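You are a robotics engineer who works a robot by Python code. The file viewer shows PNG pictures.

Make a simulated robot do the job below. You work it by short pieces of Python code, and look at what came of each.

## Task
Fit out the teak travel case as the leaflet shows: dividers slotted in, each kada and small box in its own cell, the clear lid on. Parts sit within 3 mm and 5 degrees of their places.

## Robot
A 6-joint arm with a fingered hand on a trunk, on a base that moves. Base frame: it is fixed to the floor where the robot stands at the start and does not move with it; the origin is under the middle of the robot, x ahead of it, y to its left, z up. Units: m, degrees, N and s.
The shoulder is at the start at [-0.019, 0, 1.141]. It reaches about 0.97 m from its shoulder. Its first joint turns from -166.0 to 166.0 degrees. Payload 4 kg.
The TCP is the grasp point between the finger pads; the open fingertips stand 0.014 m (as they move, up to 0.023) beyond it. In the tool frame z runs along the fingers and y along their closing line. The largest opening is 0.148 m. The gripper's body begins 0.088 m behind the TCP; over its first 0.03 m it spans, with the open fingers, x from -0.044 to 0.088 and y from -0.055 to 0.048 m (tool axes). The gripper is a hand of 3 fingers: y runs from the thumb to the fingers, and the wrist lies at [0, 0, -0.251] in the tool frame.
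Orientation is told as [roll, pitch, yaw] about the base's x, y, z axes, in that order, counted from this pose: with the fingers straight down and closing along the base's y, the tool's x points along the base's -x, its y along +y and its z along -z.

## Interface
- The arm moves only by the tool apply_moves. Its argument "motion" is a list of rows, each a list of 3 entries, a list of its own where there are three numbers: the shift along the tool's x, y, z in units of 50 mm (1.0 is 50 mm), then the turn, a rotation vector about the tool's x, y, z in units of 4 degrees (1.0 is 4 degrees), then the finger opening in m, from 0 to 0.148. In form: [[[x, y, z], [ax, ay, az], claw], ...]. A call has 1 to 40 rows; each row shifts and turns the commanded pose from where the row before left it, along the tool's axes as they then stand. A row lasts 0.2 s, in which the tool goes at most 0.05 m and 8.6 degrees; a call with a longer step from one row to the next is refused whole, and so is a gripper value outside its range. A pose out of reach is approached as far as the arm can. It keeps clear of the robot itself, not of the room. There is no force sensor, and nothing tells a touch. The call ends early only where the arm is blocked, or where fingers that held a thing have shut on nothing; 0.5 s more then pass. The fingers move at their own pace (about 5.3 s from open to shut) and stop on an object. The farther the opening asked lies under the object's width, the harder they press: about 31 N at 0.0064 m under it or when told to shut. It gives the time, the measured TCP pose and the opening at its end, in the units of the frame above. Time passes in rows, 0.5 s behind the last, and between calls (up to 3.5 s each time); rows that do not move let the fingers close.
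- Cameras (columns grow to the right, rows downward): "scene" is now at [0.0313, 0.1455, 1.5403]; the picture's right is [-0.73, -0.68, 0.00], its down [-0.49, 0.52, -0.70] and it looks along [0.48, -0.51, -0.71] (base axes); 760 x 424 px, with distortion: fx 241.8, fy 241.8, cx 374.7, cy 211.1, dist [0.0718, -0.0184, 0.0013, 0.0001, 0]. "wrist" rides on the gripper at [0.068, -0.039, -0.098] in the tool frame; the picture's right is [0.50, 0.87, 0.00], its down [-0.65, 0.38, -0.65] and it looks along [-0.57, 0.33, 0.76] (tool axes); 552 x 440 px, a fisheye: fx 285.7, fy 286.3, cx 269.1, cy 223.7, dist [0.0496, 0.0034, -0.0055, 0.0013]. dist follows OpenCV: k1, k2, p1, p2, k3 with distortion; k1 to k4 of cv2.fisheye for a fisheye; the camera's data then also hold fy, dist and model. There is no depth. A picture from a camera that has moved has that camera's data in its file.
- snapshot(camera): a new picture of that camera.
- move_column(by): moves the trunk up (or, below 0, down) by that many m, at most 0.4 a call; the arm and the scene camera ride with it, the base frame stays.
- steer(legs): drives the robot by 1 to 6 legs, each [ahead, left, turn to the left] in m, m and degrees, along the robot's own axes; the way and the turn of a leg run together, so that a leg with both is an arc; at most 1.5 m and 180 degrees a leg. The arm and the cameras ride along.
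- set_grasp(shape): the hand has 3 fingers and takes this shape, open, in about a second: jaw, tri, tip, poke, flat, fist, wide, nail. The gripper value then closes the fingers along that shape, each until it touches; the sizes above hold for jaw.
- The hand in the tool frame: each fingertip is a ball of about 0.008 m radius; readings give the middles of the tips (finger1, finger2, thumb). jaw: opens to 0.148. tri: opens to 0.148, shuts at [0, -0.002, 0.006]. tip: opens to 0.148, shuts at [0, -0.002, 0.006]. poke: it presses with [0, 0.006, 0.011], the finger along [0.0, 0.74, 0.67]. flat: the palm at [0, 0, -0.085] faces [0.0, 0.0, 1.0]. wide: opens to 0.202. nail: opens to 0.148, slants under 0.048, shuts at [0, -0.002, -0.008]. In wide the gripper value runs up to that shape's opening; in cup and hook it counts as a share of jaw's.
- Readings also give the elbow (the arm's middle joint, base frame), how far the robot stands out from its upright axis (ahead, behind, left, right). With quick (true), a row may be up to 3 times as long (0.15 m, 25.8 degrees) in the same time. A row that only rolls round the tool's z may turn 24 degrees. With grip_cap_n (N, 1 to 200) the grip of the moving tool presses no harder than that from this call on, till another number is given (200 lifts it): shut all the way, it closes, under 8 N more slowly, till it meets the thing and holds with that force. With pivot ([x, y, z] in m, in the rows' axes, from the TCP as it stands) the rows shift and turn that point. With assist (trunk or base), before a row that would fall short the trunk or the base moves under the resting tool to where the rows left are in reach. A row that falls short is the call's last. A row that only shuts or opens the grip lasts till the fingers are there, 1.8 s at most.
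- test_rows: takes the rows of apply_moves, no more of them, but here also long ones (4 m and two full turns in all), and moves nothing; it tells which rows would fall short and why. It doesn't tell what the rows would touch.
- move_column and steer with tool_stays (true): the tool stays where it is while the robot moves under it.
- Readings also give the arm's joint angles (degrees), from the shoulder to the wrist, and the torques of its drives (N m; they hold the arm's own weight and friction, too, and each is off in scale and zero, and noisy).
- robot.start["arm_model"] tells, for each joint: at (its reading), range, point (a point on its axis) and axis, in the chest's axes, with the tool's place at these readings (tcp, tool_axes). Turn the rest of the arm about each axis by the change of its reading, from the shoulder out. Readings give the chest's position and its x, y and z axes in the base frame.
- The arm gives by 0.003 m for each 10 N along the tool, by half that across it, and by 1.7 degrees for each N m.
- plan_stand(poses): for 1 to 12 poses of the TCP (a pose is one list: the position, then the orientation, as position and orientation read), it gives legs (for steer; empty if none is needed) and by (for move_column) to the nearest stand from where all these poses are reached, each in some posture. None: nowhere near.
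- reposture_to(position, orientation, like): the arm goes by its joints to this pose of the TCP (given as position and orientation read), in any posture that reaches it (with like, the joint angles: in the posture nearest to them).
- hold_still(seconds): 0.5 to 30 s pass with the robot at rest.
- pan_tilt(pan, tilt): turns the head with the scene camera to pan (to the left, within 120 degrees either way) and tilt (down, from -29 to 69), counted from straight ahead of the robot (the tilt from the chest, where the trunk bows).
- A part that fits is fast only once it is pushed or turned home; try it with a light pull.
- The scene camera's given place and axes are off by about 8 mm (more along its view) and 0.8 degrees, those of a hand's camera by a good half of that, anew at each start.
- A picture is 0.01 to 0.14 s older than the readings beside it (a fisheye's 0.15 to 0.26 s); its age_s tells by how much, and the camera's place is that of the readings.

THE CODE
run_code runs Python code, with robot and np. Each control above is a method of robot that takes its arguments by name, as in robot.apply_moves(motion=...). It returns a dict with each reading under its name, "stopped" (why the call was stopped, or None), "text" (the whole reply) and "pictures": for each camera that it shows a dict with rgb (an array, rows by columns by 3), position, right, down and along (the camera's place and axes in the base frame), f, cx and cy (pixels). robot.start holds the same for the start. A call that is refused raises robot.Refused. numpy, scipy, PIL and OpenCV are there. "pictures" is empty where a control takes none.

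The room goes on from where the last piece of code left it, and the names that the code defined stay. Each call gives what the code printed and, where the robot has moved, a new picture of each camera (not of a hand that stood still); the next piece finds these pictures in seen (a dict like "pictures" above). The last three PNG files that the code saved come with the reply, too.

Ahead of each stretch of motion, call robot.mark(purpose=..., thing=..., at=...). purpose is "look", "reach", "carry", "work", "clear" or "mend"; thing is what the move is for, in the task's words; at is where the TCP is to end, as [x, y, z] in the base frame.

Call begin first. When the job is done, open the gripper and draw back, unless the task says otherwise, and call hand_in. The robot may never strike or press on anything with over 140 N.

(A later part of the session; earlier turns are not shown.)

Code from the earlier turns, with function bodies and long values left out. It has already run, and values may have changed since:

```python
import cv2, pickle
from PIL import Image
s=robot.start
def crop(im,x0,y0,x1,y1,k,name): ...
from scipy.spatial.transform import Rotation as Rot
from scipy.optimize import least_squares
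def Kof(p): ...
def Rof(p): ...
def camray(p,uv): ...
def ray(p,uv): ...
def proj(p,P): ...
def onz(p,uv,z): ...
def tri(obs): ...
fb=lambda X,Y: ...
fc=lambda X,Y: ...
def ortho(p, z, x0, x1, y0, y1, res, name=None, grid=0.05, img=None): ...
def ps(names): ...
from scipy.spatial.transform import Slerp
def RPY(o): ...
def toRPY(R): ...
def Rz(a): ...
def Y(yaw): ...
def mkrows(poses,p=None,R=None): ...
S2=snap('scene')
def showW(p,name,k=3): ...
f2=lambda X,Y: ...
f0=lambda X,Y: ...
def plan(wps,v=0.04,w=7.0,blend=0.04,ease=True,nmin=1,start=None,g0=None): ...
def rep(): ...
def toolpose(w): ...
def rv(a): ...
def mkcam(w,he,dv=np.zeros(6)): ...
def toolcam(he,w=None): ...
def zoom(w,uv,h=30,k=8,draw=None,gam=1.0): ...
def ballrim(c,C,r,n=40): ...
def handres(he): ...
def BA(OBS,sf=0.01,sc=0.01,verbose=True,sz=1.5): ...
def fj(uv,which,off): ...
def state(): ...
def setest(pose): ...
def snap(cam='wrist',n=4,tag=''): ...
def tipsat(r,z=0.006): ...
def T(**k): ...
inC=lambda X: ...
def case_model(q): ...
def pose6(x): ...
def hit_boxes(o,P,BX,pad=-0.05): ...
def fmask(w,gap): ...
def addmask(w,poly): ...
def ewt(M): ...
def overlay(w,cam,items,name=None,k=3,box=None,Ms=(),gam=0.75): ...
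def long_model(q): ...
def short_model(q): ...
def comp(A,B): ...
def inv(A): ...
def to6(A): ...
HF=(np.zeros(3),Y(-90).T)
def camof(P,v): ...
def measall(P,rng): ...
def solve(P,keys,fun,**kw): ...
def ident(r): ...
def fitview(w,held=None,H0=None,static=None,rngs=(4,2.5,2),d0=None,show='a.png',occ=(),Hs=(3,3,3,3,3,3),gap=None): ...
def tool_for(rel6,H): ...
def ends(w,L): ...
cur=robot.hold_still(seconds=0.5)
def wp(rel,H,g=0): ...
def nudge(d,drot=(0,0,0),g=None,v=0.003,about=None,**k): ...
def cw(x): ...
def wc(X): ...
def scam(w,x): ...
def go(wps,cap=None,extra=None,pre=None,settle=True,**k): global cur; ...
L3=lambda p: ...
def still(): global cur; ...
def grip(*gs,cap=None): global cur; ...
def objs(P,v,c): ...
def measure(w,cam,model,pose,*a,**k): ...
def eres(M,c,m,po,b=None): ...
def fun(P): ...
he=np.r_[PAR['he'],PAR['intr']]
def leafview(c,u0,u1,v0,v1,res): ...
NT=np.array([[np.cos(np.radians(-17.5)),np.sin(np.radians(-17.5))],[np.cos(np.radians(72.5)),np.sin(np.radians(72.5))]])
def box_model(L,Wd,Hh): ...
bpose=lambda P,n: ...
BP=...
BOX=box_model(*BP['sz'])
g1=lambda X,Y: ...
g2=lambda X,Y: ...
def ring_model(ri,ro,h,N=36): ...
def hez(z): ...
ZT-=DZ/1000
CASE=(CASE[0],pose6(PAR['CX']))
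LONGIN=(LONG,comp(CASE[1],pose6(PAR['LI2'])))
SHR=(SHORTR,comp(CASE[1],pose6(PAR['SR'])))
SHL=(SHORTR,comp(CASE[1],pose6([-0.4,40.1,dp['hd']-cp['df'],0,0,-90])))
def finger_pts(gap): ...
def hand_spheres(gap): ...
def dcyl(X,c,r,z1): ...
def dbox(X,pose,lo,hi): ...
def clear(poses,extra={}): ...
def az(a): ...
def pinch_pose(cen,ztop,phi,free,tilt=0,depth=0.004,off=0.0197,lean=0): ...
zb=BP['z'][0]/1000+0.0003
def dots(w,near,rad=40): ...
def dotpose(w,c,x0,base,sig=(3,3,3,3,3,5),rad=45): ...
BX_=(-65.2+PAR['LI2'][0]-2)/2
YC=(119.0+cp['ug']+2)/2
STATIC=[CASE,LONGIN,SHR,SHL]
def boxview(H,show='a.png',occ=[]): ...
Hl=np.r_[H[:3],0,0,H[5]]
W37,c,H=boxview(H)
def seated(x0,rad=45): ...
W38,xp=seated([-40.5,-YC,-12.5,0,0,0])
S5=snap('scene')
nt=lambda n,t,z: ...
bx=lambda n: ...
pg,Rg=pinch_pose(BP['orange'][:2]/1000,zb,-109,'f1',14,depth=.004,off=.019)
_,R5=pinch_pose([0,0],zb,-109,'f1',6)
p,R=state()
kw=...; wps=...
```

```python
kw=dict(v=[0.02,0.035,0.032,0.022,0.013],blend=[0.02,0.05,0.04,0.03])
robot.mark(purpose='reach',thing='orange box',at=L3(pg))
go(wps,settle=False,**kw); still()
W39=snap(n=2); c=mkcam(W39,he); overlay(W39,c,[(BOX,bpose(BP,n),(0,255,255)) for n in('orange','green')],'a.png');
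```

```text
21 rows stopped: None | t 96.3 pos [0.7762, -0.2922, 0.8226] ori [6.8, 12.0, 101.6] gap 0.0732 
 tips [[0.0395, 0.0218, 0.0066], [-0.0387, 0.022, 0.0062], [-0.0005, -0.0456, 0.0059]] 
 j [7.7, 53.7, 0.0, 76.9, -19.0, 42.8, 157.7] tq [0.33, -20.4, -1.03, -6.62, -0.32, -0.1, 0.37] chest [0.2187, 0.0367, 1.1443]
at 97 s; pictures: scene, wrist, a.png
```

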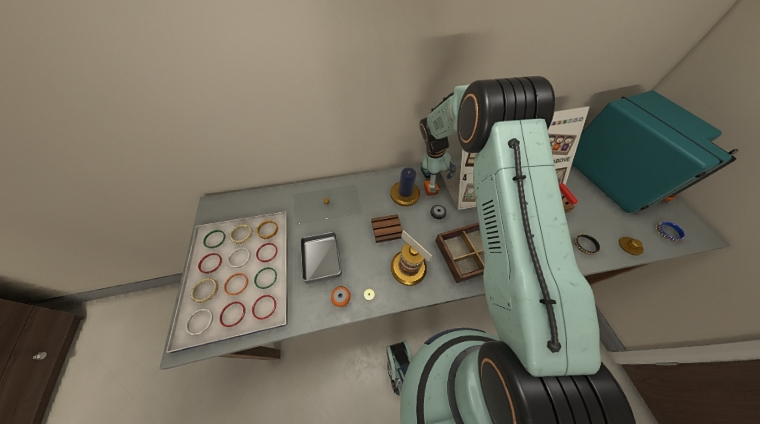

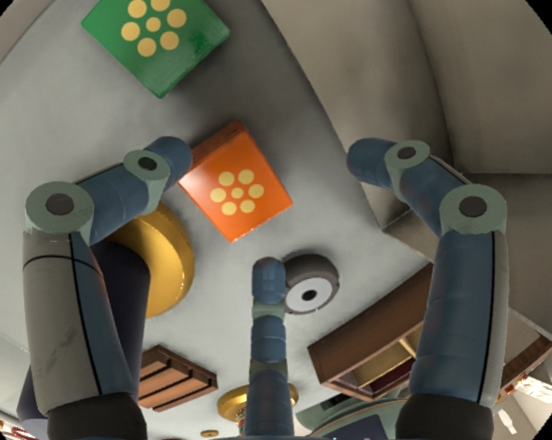

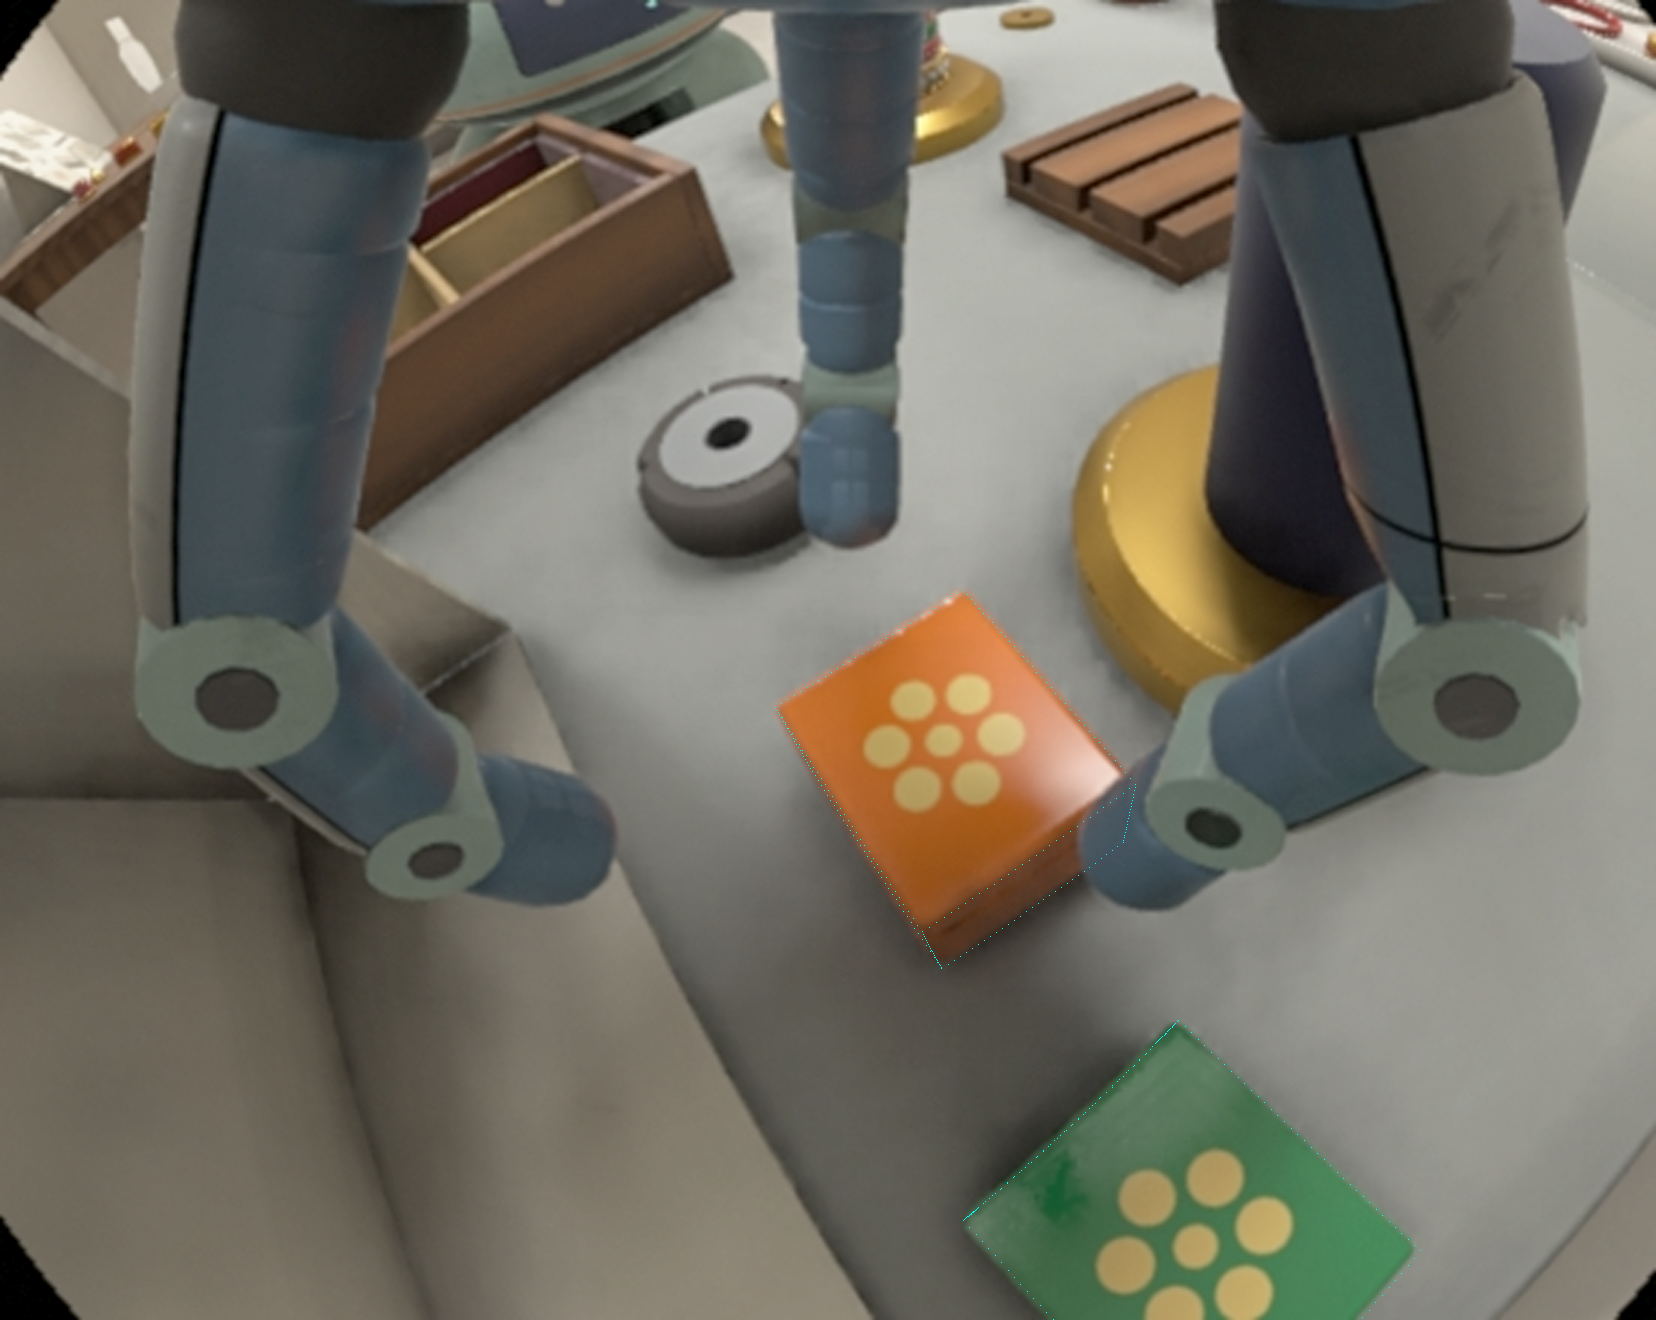

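```python
print(onz(c,[fc(510,630),fc(870,1318),fc(295,802),fc(430,1318),fc(20,798)],ZT+.003)[:,:2]@NT.T)
xo=dotpose(W39,c,to6(bpose(BP,'orange')),(np.zeros(3),np.eye(3)),sig=(5,5,1,.2,.2,5))
S_,r_,nm=hand_spheres(.074); X=S_@Rg.T+pg; print('hand reaches t',(X[:,:2]@NT[1]-r_).min())
```

```text
[[ 0.7171 -0.1017]
 [ 0.9    -0.1007]
 [ 0.7251 -0.1802]
 [ 0.8632 -0.1822]
 [ 0.6296 -0.3249]]
dots 7 res px 0.44000000000000006 pose [ 778.99 -280.78  789.38   -0.1    -0.02   70.79] +- [0.17 0.14 0.41 0.23 0.19 0.17]
hand reaches t -0.11112906394878343
at 97 s; pictures: none, as the robot has not moved
```

```python
setest(c['tool'])
pg,Rg=pinch_pose(xo[:2]/1000,zb,-109.2,'f1',14,depth=.0042,off=.019)
go([(pg,Rg,0.074)],v=0.008,settle=False); grip(0.055,0.055)
W40=snap(n=2); H=dotpose(W40,toolcam(he),to6(comp(inv(comp((pg,Rg),HF)),pose6(xo))),HF); showW(W40,'a.png',2)
```

```text
6 rows stopped: None | t 98.3 pos [0.7736, -0.2976, 0.7949] ori [7.4, 12.0, 101.4] gap 0.0732 
 tips [[0.0395, 0.0218, 0.0066], [-0.0387, 0.022, 0.0062], [-0.0005, -0.0456, 0.0059]] 
 j [8.0, 57.2, 0.0, 75.1, -20.0, 41.6, 158.7] tq [0.76, -21.48, -1.44, -5.55, -0.36, -0.11, 0.32] chest [0.2188, 0.0367, 1.1443]
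stopped: None | t 99.8 pos [0.7736, -0.2976, 0.7949] ori [7.4, 12.0, 101.4] gap 0.0527 
 tips [[0.0222, 0.0118, 0.0028], [-0.0295, 0.0195, 0.0062], [-0.0001, -0.036, 0.0064]] 
 j [8.0, 57.2, 0.0, 75.1, -20.0, 41.6, 158.7] tq [0.87, -20.73, -1.27, -6.35, -0.32, -0.05, 0.3] chest [0.2188, 0.0367, 1.1443]
dots 7 res px 0.08 pose [  -5.54  -13.16   -0.07   -0.69  -11.51 -114.75] +- [0.09 0.21 0.26 0.34 0.38 0.15]
at 100 s; pictures: scene, wrist, a.png
```

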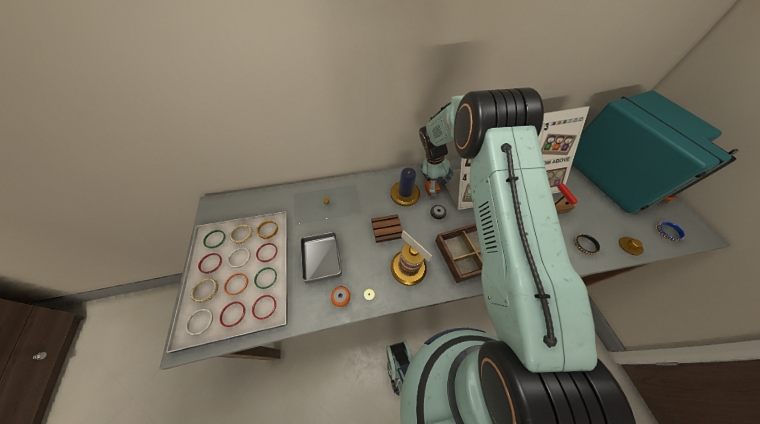

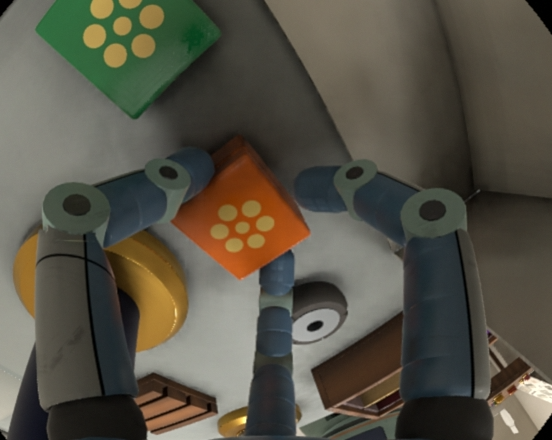

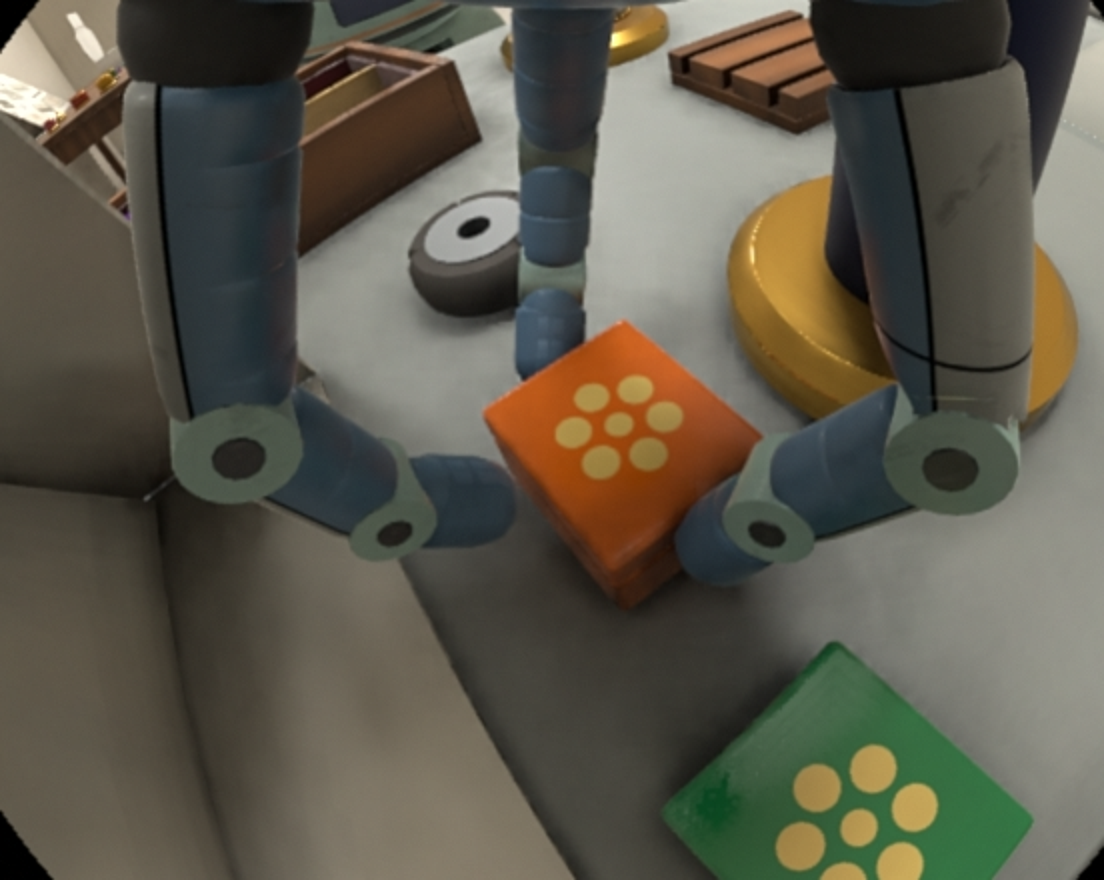

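```python
p,R=state()
robot.mark(purpose='carry',thing='orange box',at=L3(cw([-23,0,10])))
go([(p+nt(0,0.007,0.028),R,0.055)],v=0.008,settle=False)
W41=snap(n=2); H=dotpose(W41,toolcam(he),H,HF); print('box in world',to6(comp(comp(state(),HF),pose6(H))))
pt,Rt=tool_for([BX_,0,28.5+10,0,0,180],H); print(pt,toRPY(Rt))
p,R=state(); SL=Slerp([0,1],Rot.from_matrix(np.array([R,Rt])))
wps=[(nt(0.822,-0.024,0.855),R,.055),(nt(0.70,-0.01,0.865),R,.055),(nt(0.60,-0.06,0.872),SL(.55).as_matrix(),.055),(pt+[0.005,0.003,0.018],Rt,.055),(pt,Rt,.055)]
kw=dict(v=[0.013,0.022,0.03,0.03,0.012],blend=[0.03,0.04,0.05,0.03]); print(clear(plan(wps,**kw)))
print(robot.test_rows(motion=mkrows(plan(wps,**kw)))['text'])
```

```text
6 rows stopped: None | t 101.3 pos [0.7758, -0.2903, 0.8218] ori [7.4, 12.0, 101.4] gap 0.0546 
 tips [[0.0293, 0.0171, 0.0063], [-0.0336, 0.0198, 0.0075], [-0.0001, -0.036, 0.0064]] 
 j [7.3, 53.9, 0.0, 76.7, -19.4, 43.4, 158.5] tq [1.42, -19.8, -1.16, -6.95, -0.35, 0.09, 0.1] chest [0.2188, 0.0368, 1.1443]
dots 7 res px 0.13999999999999999 pose [  -6.73  -15.59   -1.46   -1.46  -14.67 -119.83] +- [0.11 0.26 0.32 0.39 0.39 0.19]
box in world [ 779.2348 -274.5444  816.2936   -1.1226   -0.6065   70.7429]
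[ 0.4655 -0.2688  0.853 ] [   8.7418   11.9579 -160.5088]
{'candle': (0.0177, 'th', 5), 'leaf': (0.0221, 'f1', 3)}
would fall short: row 19, 20, 21 (row 19: joint 6 at its end (1 is at the shoulder); short by 0.014 m and 6.0 degrees; another posture of the arm reaches the last pose; with assist the robot looks for a place from which the rows are in reach)
fingertips at the last pose, as now bent (base frame): [[0.498, -0.276, 0.856], [0.442, -0.299, 0.842], [0.455, -0.236, 0.842]]
at 101 s; pictures: scene, wrist
```

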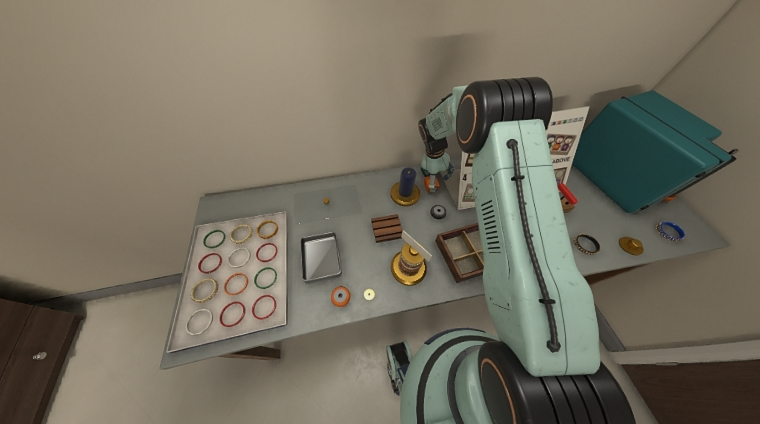

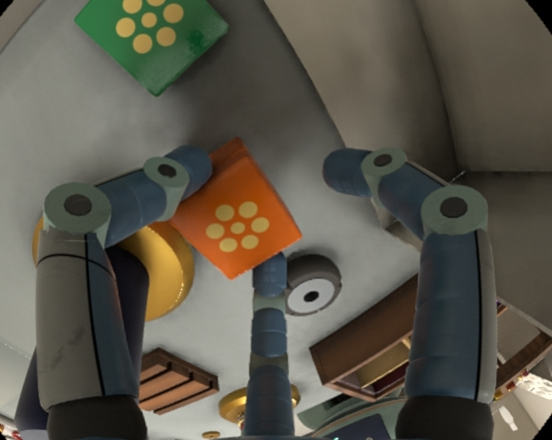

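```python
AM=s['arm_model']
def FK(q):
    p=np.array(AM['tcp']); R=np.array(AM['tool_axes']).T
    for i in range(6,-1,-1):
        if i==2: continue
        a=np.array(AM['axis'][i]); Q=rv(a/np.linalg.norm(a)*(q[i]-AM['at'][i])); o=np.array(AM['point'][i]); p=o+Q@(p-o); R=Q@R
    return p,R
def IKpath(poses,chest=None,q=None):
    Cp,CR=chest or (np.array(cur['chest position']),np.array(cur['chest axes']).T); q=np.array(cur['joint angles'] if q is None else q,float); out=[]
    for p,R,g in poses:
        def f(x):
            a,B=FK(x); return np.r_[(Cp+CR@a-p)*1000,Rot.from_matrix((CR@B).T@R).as_rotvec(degrees=True)*4,(x-q)*.02]
        q=least_squares(f,q).x; out.append(q.copy())
    return np.array(out)[:,[0,1,3,4,5,6]].round(0)
print(IKpath(plan(wps,**kw)))
```

```text
[[   7.   54.   77.  -19.   44.  158.]
 [   7.   53.   77.  -19.   44.  159.]
 [   6.   51.   79.  -19.   45.  159.]
 [   6.   49.   81.  -19.   44.  160.]
 [   6.   46.   86.  -20.   42.  161.]
 [   6.   44.   92.  -22.   39.  163.]
 [   6.   41.   97.  -23.   37.  164.]
 [   6.   39.  102.  -24.   34.  166.]
 [   6.   37.  106.  -26.   32.  168.]
 [   6.   35.  111.  -28.   29.  167.]
 [   7.   33.  115.  -31.   25.  163.]
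 [   8.   32.  118.  -35.   22.  159.]
 [  10.   30.  122.  -39.   18.  156.]
 [  11.   29.  125.  -44.   15.  153.]
 [  13.   28.  128.  -50.   11.  151.]
 [  16.   27.  131.  -58.    8.  150.]
 [  18.   26.  133.  -72.    5.  155.]
 [  21.   25.  135. -107.    2.  181.]
 [  24.   25.  137. -191.    3.  256.]
 [  27.   24.  139. -224.    5.  279.]
 [  31.   24.  139. -238.    7.  283.]
 [  34.   24.  140. -248.   10.  283.]
 [  37.   25.  140. -257.   12.  282.]
 [  40.   25.  140. -264.   14.  280.]
 [  42.   26.  140. -262.   14.  275.]
 [  42.   28.  139. -258.   15.  271.]
 [  42.   28.  139. -256.   15.  268.]]
at 101 s; pictures: none, as the robot has not moved
```

```python
wps=[(nt(0.822,-0.024,0.855),R,.055),(nt(0.725,-0.005,0.868),SL(.08).as_matrix(),.055),(nt(0.645,-0.03,0.88),SL(.92).as_matrix(),.055),(pt+[0.005,0.003,0.018],Rt,.055),(pt,Rt,.055)]
kw=dict(v=[0.013,0.022,0.03,0.028,0.012],blend=[0.03,0.03,0.03,0.03],w=7.5); pl=plan(wps,**kw); print(clear(pl))
Q=IKpath(pl+[(pt-[0,0,.035],Rt,0)]); print(Q[::2],Q[-1])
if Q[:,4].min()>8 and min(v[0] for v in clear(pl).values())>0.013:
    if go(wps,settle=False,**kw):
        still(); PUR=(BOX,comp(CASE[1],pose6(xp))); W42,c,H=boxview(H,occ=[PUR])
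```

```text
{'candle': (0.0123, 'th', 5), 'leaf': (0.0226, 'f1', 3)}
[[  7.  54.  77. -19.  44. 158.]
 [  6.  51.  79. -19.  45. 159.]
 [  5.  46.  88. -21.  41. 160.]
 [  5.  40.  99. -24.  35. 161.]
 [  5.  36. 108. -28.  29. 157.]
 [  7.  33. 114. -32.  22. 146.]
 [  9.  30. 119. -35.  15. 133.]
 [ 11.  28. 124. -32.   9. 114.]
 [ 15.  27. 127.  -6.   5.  70.]
 [ 18.  26. 129.  50.   6.  -4.]
 [ 26.  25. 134.  82.   8. -48.]
 [ 35.  25. 138.  93.  12. -70.]
 [ 42.  26. 140.  98.  14. -84.]
 [ 42.  28. 139. 104.  15. -92.]] [  42.   35.  138.  122.   17. -110.]
at 101 s; pictures: none, as the robot has not moved
```

```python
_,Ra=pinch_pose([0,0],zb,-103,'f1',9); Rb=rv(4*az(-35))@Y(-195)
wps=[(nt(0.822,-0.027,0.853),R,.055),(nt(0.72,-0.012,0.866),Ra,.055),(nt(0.62,-0.06,0.876),Rb,.055),(pt+[0.005,0.003,0.018],Rt,.055),(pt,Rt,.055)]
kw=dict(v=[0.013,0.022,0.03,0.024,0.012],blend=[0.03,0.04,0.04,0.03],w=7.5); pl=plan(wps,**kw); print(clear(pl))
Q=IKpath(pl+[(pt-[0,0,.035],Rt,0)]); print(Q[::2],Q[-1])
if Q[:,4].min()>8 and min(v[0] for v in clear(pl).values())>0.013:
    if go(wps,settle=False,**kw):
        still(); PUR=(BOX,comp(CASE[1],pose6(xp))); W42,c,H=boxview(H,occ=[PUR])
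```

```text
{'candle': (0.019, 'th', 5), 'leaf': (0.0197, 'f1', 3)}
[[   7.   54.   77.  -19.   44.  158.]
 [   6.   51.   79.  -19.   44.  159.]
 [   7.   45.   88.  -18.   40.  157.]
 [   8.   40.   99.  -17.   34.  153.]
 [  10.   35.  108.  -14.   28.  142.]
 [  13.   33.  113.   -6.   24.  117.]
 [  17.   31.  117.    4.   23.   90.]
 [  22.   30.  119.   12.   24.   63.]
 [  26.   28.  124.   19.   22.   39.]
 [  32.   25.  133.   43.   13.   -5.]
 [  40.   25.  139.   92.   13.  -75.]
 [  42.   28.  139.  102.   15.  -89.]
 [  42.   35.  138.  122.   17. -110.]] [  42.   35.  138.  122.   17. -110.]
24 rows stopped: None | t 106.6 pos [0.4643, -0.2675, 0.8535] ori [8.7, 11.9, -160.7] gap 0.0546 
 tips [[0.0293, 0.0171, 0.0063], [-0.0336, 0.0198, 0.0075], [-0.0001, -0.036, 0.0064]] 
 j [42.1, 28.2, 0.0, 139.6, 104.8, 14.7, -91.8] tq [1.69, -12.01, -1.13, -3.17, 0.01, 0.08, 0.16] chest [0.2188, 0.0368, 1.1443]
dots 7 res px 0.13 pose [  -6.8   -15.37   -1.23   -1.6   -14.41 -119.79] +- [0.11 0.25 0.31 0.34 0.35 0.17]
d [-0.25 -0.09  0.29 -0.27 -0.31 -0.03] +- [0.07 0.06 0.05 0.03 0.05 0.02] n [581, 195, 26, 147] mad [0.2, 0.18, 0.18, 0.1]
box in case [-41.81   1.04  38.8    0.08   0.5  179.85] tips in case [array([ 8.4,  2.6, 46.9]), array([-42.8, -31.3,  33. ]), array([-41.6,  33.8,  32.5])]
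at 107 s; pictures: scene, wrist, a.png
```

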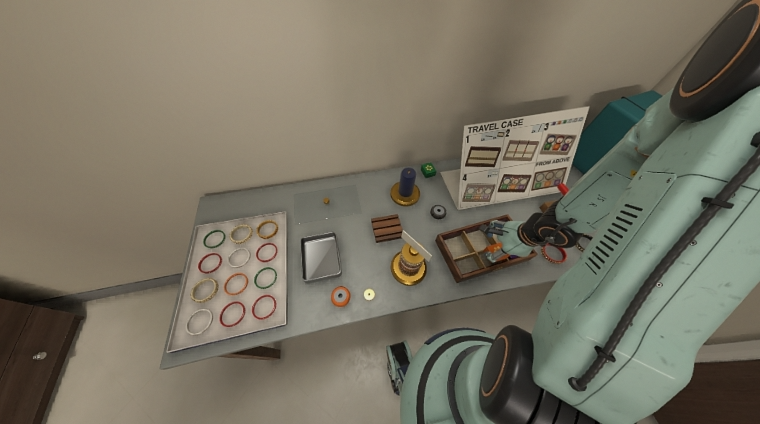

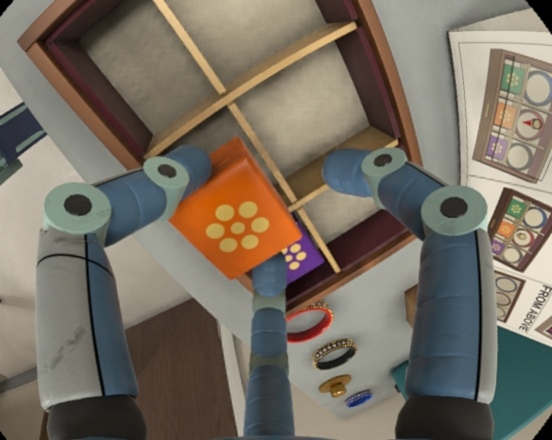

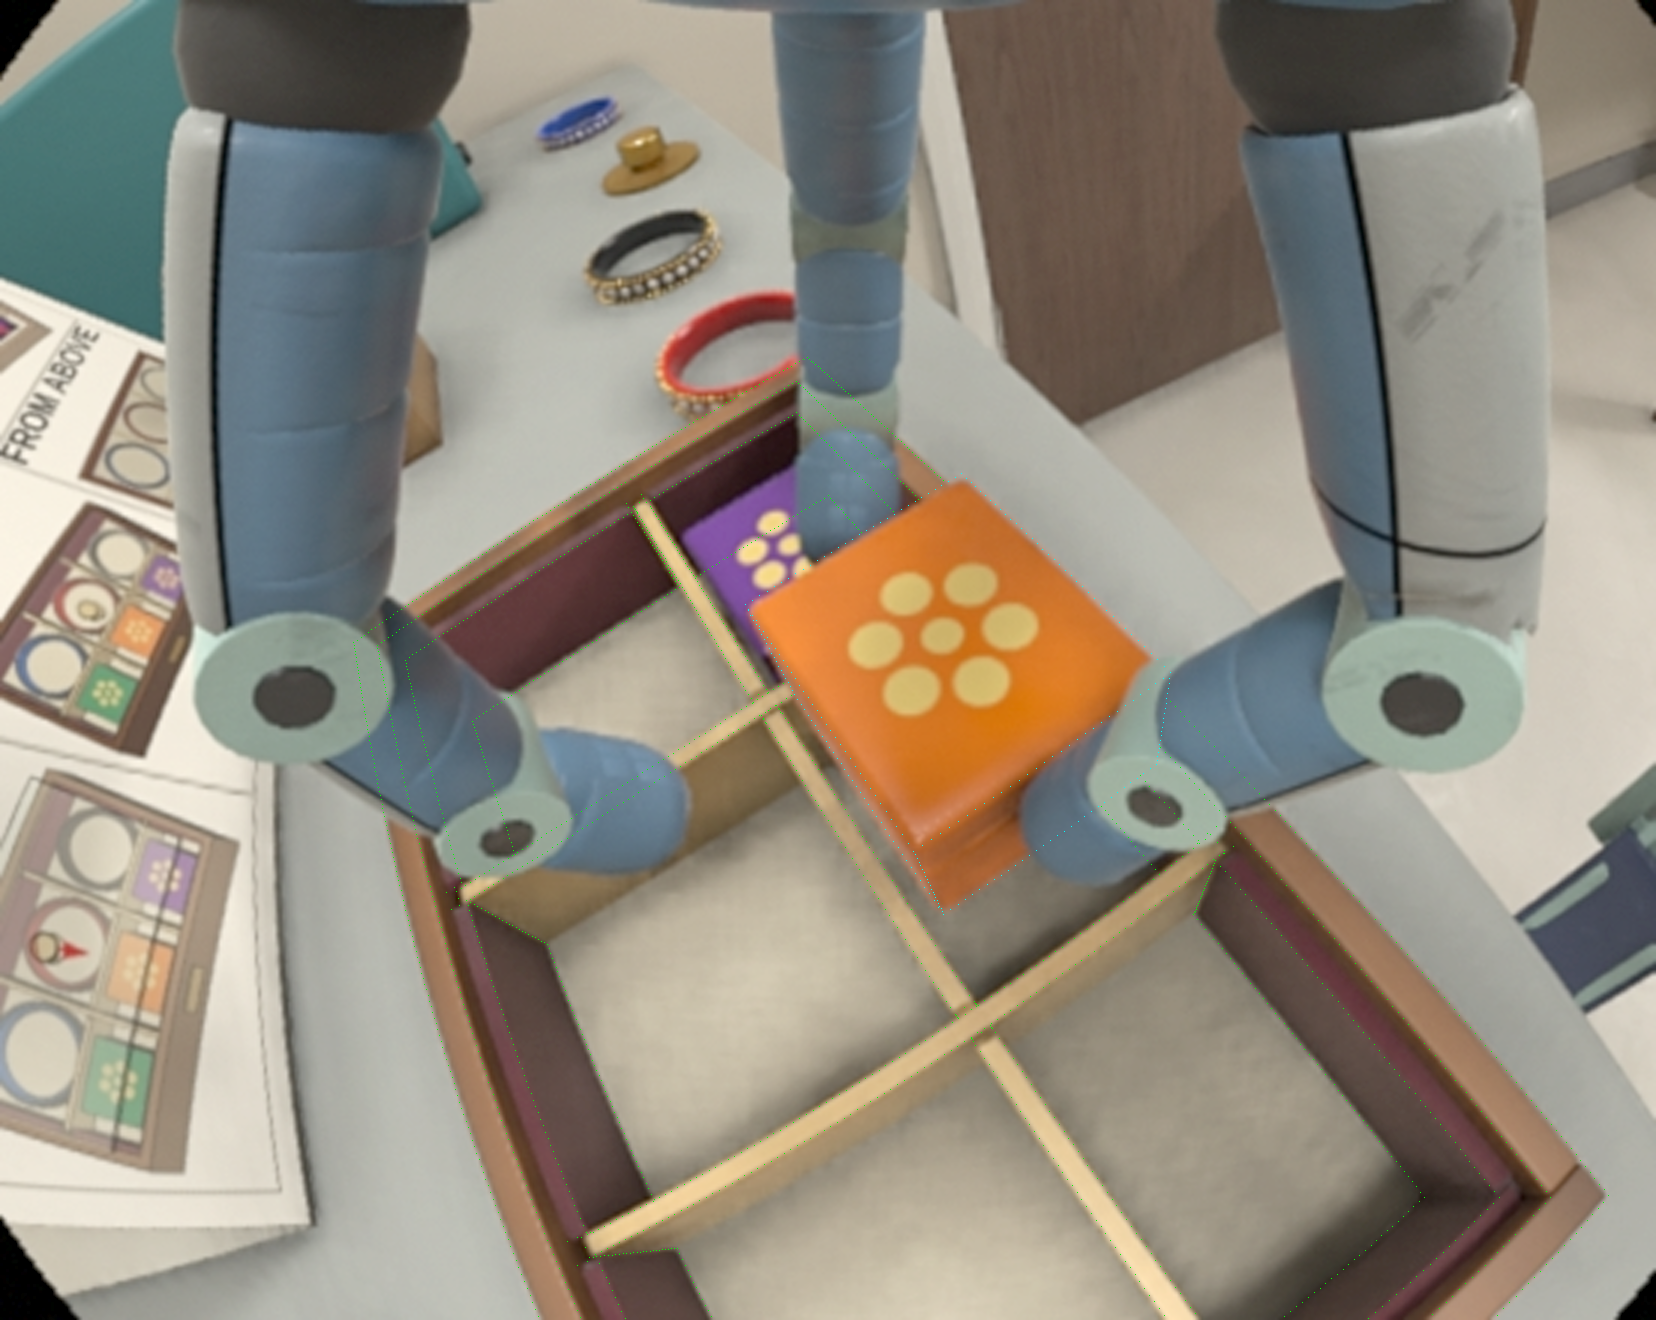

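```python
setest(c['tool'])
go([wp([-40.5,0,24,0,0,180],H,.055),wp([-40.5,0,5.8,0,0,180],H,.055)],v=0.007,blend=0.005,settle=False); still()
W43,c,H=boxview(H,occ=[PUR])
```

```text
7 rows stopped: None | t 108.8 pos [0.4649, -0.2692, 0.8195] ori [8.7, 11.9, -160.7] gap 0.0546 
 tips [[0.0293, 0.0171, 0.0063], [-0.0336, 0.0198, 0.0075], [-0.0001, -0.036, 0.0064]] 
 j [41.6, 34.5, 0.0, 138.1, 121.4, 16.5, -108.5] tq [2.05, -13.39, -0.87, -3.03, -0.06, 0.43, 0.22] chest [0.2188, 0.0367, 1.1443]
dots 7 res px 0.13 pose [  -6.73  -15.56   -1.46   -1.31  -14.4  -119.77] +- [0.1  0.25 0.3  0.35 0.36 0.16]
d [ 0.82 -0.19 -0.23 -0.3  -0.33  0.03] +- [0.03 0.04 0.04 0.02 0.04 0.02] n [611, 217, 44, 141] mad [0.18, 0.2, 0.09, 0.11]
box in case [-40.22  -0.44   5.2    0.38   0.53 179.9 ] tips in case [array([10.1,  1.3, 13.6]), array([-41.1, -32.6,  -0.3]), array([-40. ,  32.5,  -0.8])]
at 109 s; pictures: scene, wrist, a.png
```

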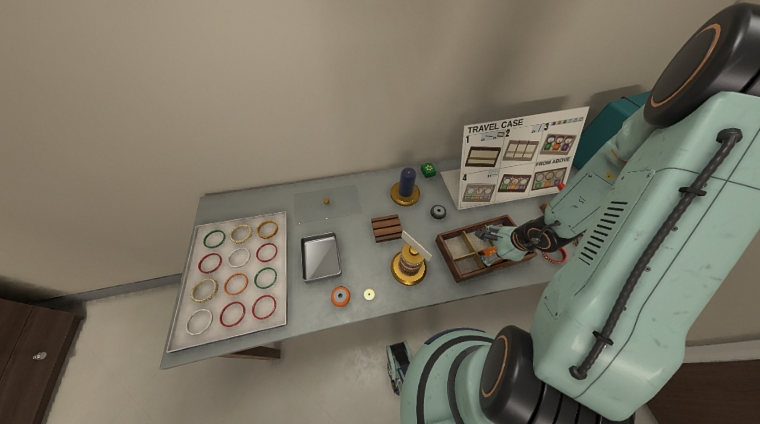

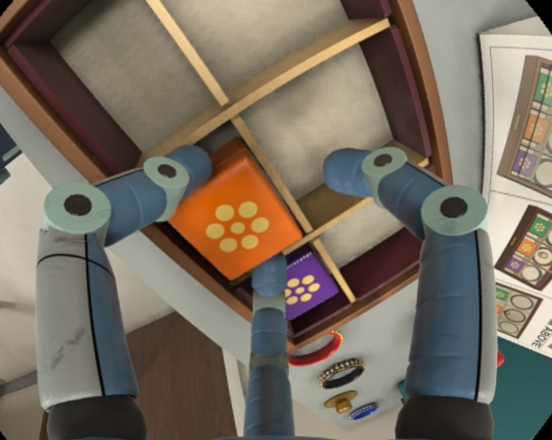

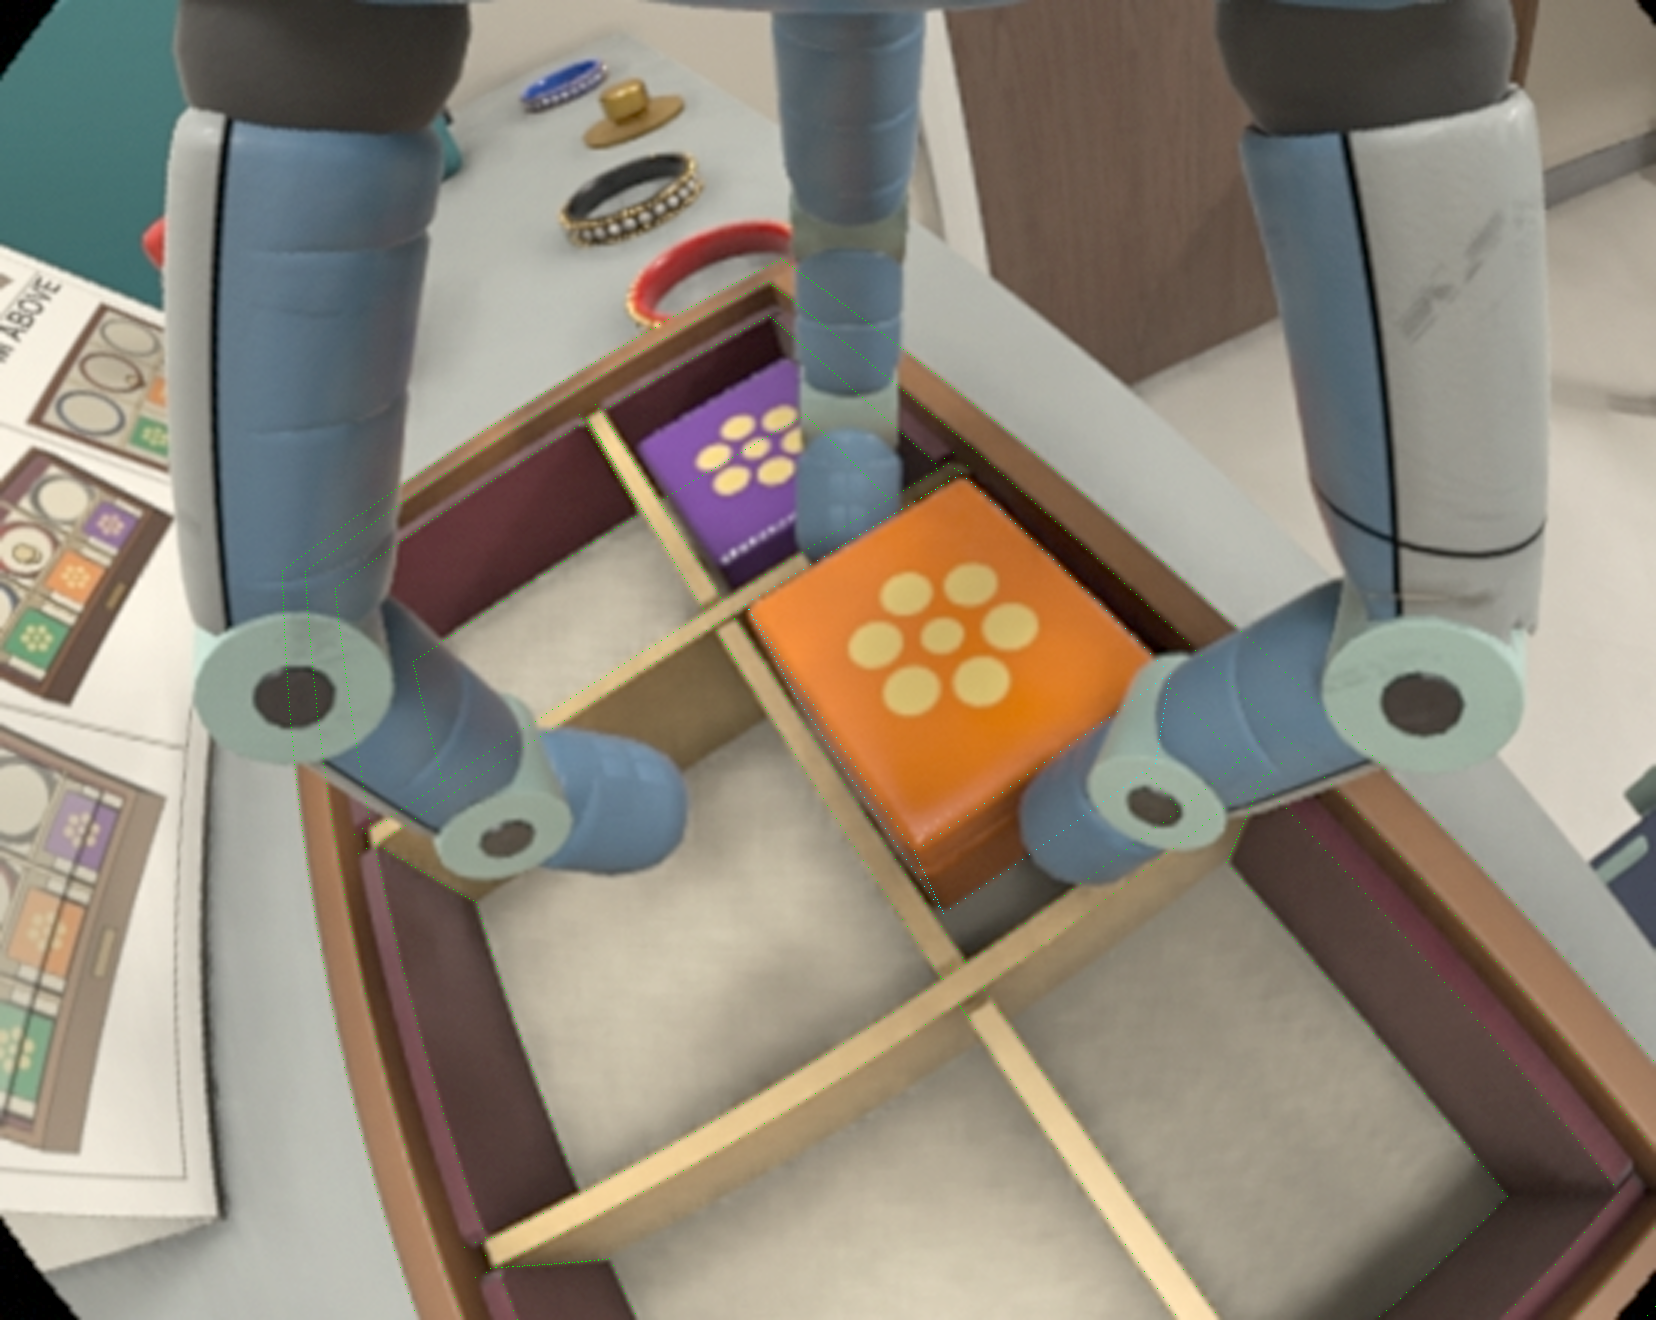

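```python
p,R=state(); robot.mark(purpose='clear',thing='orange box',at=L3(p+[0,0,0.03]))
grip(0.063,0.063)
W44,xo=seated([-40.5,0,-12.5,0,0,180]); ORA=(BOX,comp(CASE[1],pose6(xo)))
xg=dotpose(W39,mkcam(W39,he),to6(bpose(BP,'green')),(np.zeros(3),np.eye(3)),sig=(5,5,.5,.2,.2,5))
pg,Rg=pinch_pose(xg[:2]/1000,zb,79.5,'f1',0,depth=.004,off=.019)
p,R=state()
wps=[(p+[0.003,0,0.03],R,.063),(nt(0.60,-0.07,0.865),Y(-125),.072),(nt(0.72,-0.035,0.85),Y(-75),.072),(nt(0.89,-0.033,0.83),Rg,.072),(pg+[0,0,0.024],Rg,.072)]
kw=dict(v=[0.02,0.03,0.03,0.025,0.012],blend=[0.02,0.05,0.04,0.03]); pl=plan(wps,**kw); print(clear(pl,{'green':bx('green')}))
print(IKpath(pl)[::2])
print(robot.test_rows(motion=mkrows(pl+[(pg,Rg,.072)]))['text'])
```

```text
stopped: None | t 110.8 pos [0.4648, -0.2697, 0.82] ori [8.7, 11.9, -160.7] gap 0.0614 
 tips [[0.0326, 0.0191, 0.0064], [-0.0358, 0.0215, 0.0071], [0.0001, -0.0395, 0.0058]] 
 j [41.6, 34.4, 0.0, 138.1, 121.2, 16.4, -108.3] tq [0.93, -11.21, -1.59, -0.83, -0.44, 0.07, 0.34] chest [0.2187, 0.0365, 1.1443]
d [ 0.76 -0.81 -0.37 -0.14 -0.37 -0.02] +- [0.04 0.05 0.05 0.03 0.04 0.02] n [633, 218, 37, 140] mad [0.23, 0.2, 1.56, 0.51]
dots 7 res px 0.1 pose [-41.91  -2.08 -11.81  -0.06   0.45 179.81] +- [0.11 0.25 0.45 0.48 0.46 0.19]
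dots 7 res px 2.77 pose [ 858.68 -324.08  788.73   -0.03   -0.02   79.67] +- [0.05 0.02 0.25 0.2  0.2  0.12]
{'candle': (0.008, 'f1', 19), 'leaf': (0.0198, 'th', 19), 'wall': (0.0088, 'f2', 25), 'green': (0.0147, 'f2', 25)}
[[  42.   33.  138.  118.   16. -105.]
 [  40.   29.  138.   98.   13.  -86.]
 [  34.   28.  133.   51.   12.  -46.]
 [  28.   29.  127.   18.   17.  -20.]
 [  23.   31.  121.    7.   23.  -17.]
 [  20.   33.  116.    5.   25.  -27.]
 [  18.   36.  110.    4.   28.  -37.]
 [  16.   39.  103.    3.   31.  -48.]
 [  14.   44.   94.    3.   36.  -50.]
 [  13.   50.   81.    2.   43.  -49.]
 [  12.   57.   67.    2.   50.  -49.]
 [  11.   64.   51.    1.   58.  -49.]
 [  10.   70.   42.    1.   62.  -48.]]
every row is in reach
fingertips at the last pose, as now bent (base frame): [[0.87, -0.265, 0.783], [0.895, -0.329, 0.782], [0.827, -0.316, 0.783]]
at 111 s; pictures: scene, wrist, a.png
```

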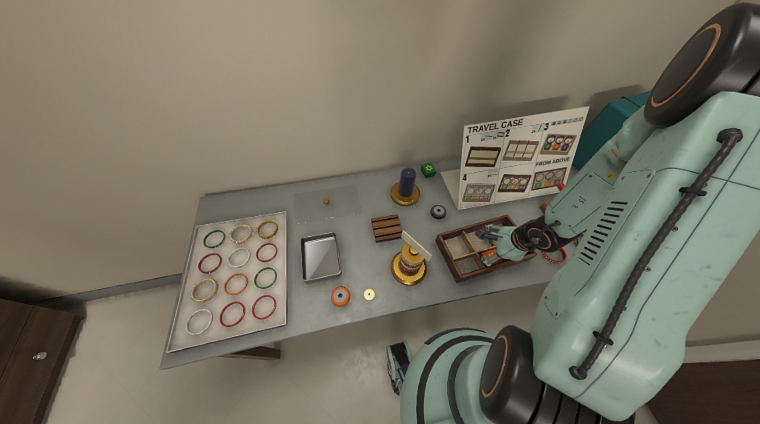

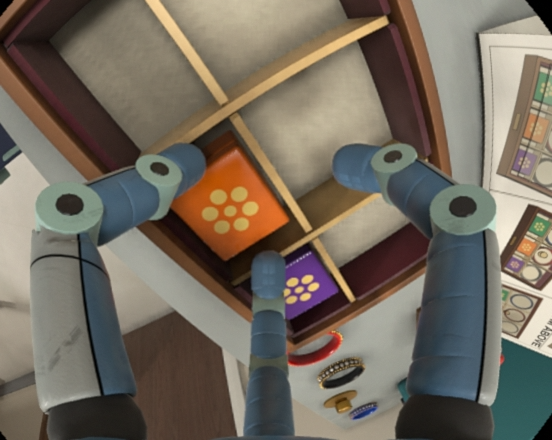

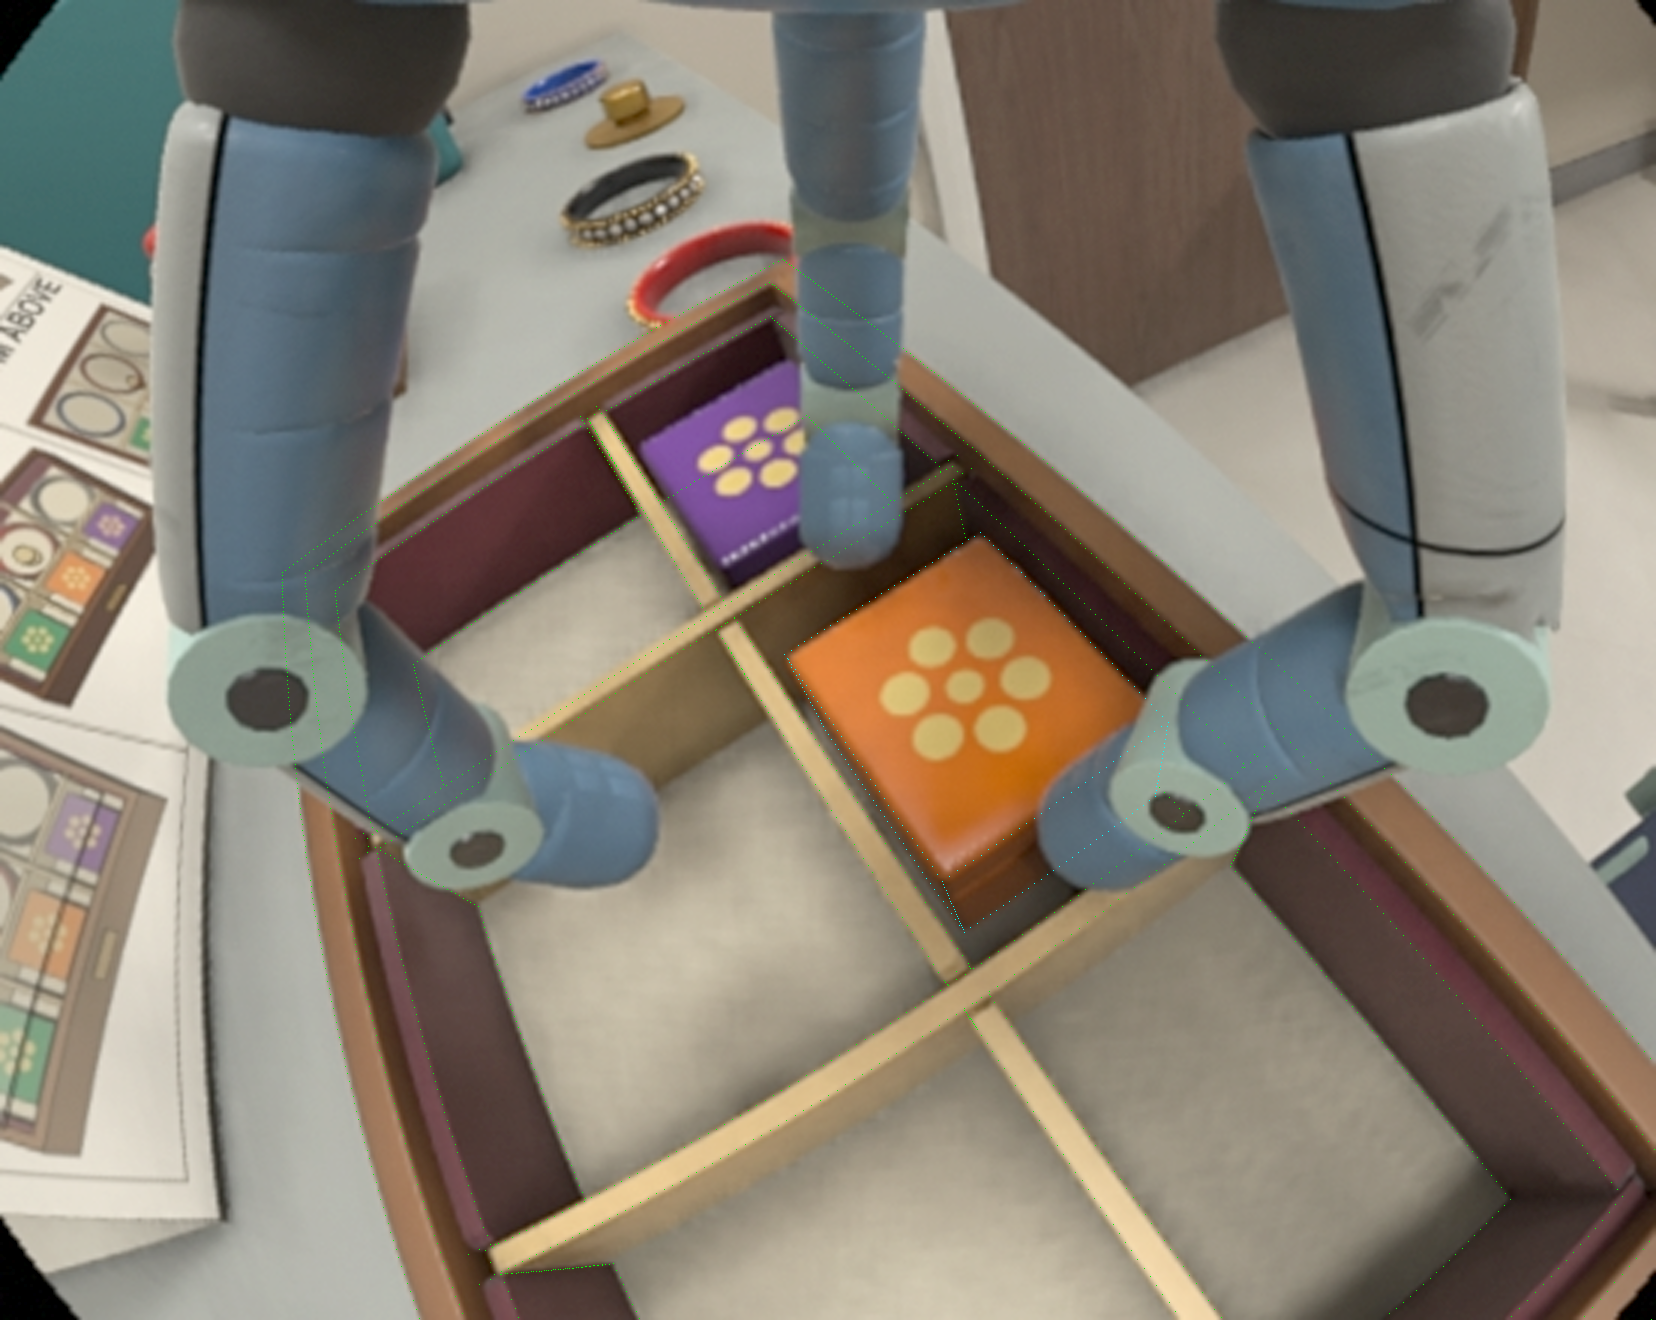

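```python
DIV=[LONGIN,SHR,SHL]
def seatfit(w,boxes,show=None,gap=None):
    c,P=fitview(w,static=[CASE],occ=DIV+[(BOX,comp(CASE[1],pose6(x))) for x in boxes],rngs=(4,2.5,1.5),show=None,gap=gap)
    x0=np.array(boxes[0],float); x0[2:5]=[-12.45,0,0]
    x=dotpose(w,c,x0,CASE[1],sig=(5,5,.15,.1,.1,8))
    if show: overlay(w,c,[(*s_,(0,255,0)) for s_ in STATIC]+[(BOX,comp(CASE[1],pose6(x)),(0,255,255))],show)
    return c,x
c,xo=seatfit(W44,[xo,xp]); _,xp=seatfit(W38,[xp])
print('tips',[wc(c['tool'][0]+c['tool'][1]@t) for t in cur['fingertips']])
```

```text
d [ 1.51 -0.66 -0.14 -0.12  0.15  0.07] +- [0.08 0.12 0.05 0.05 0.07 0.04] n [629] mad [0.11]
dots 7 res px 0.18 pose [-41.56  -2.23 -12.11   0.04  -0.01 179.92] +- [0.08 0.18 0.31 0.11 0.1  0.16]
d [ 0.68  0.46 -0.15 -0.04 -0.05 -0.02] +- [0.14 0.08 0.16 0.1  0.12 0.06] n [395] mad [0.1]
dots 7 res px 0.12 pose [-41.45 -80.48 -12.45   0.    -0.03   0.2 ] +- [0.07 0.02 0.13 0.1  0.1  0.14]
tips [array([14.7,  0.4, 14.5]), array([-41.5, -36. ,   0.4]), array([-40.9,  34.8,  -0.2])]
at 111 s; pictures: none, as the robot has not moved
```

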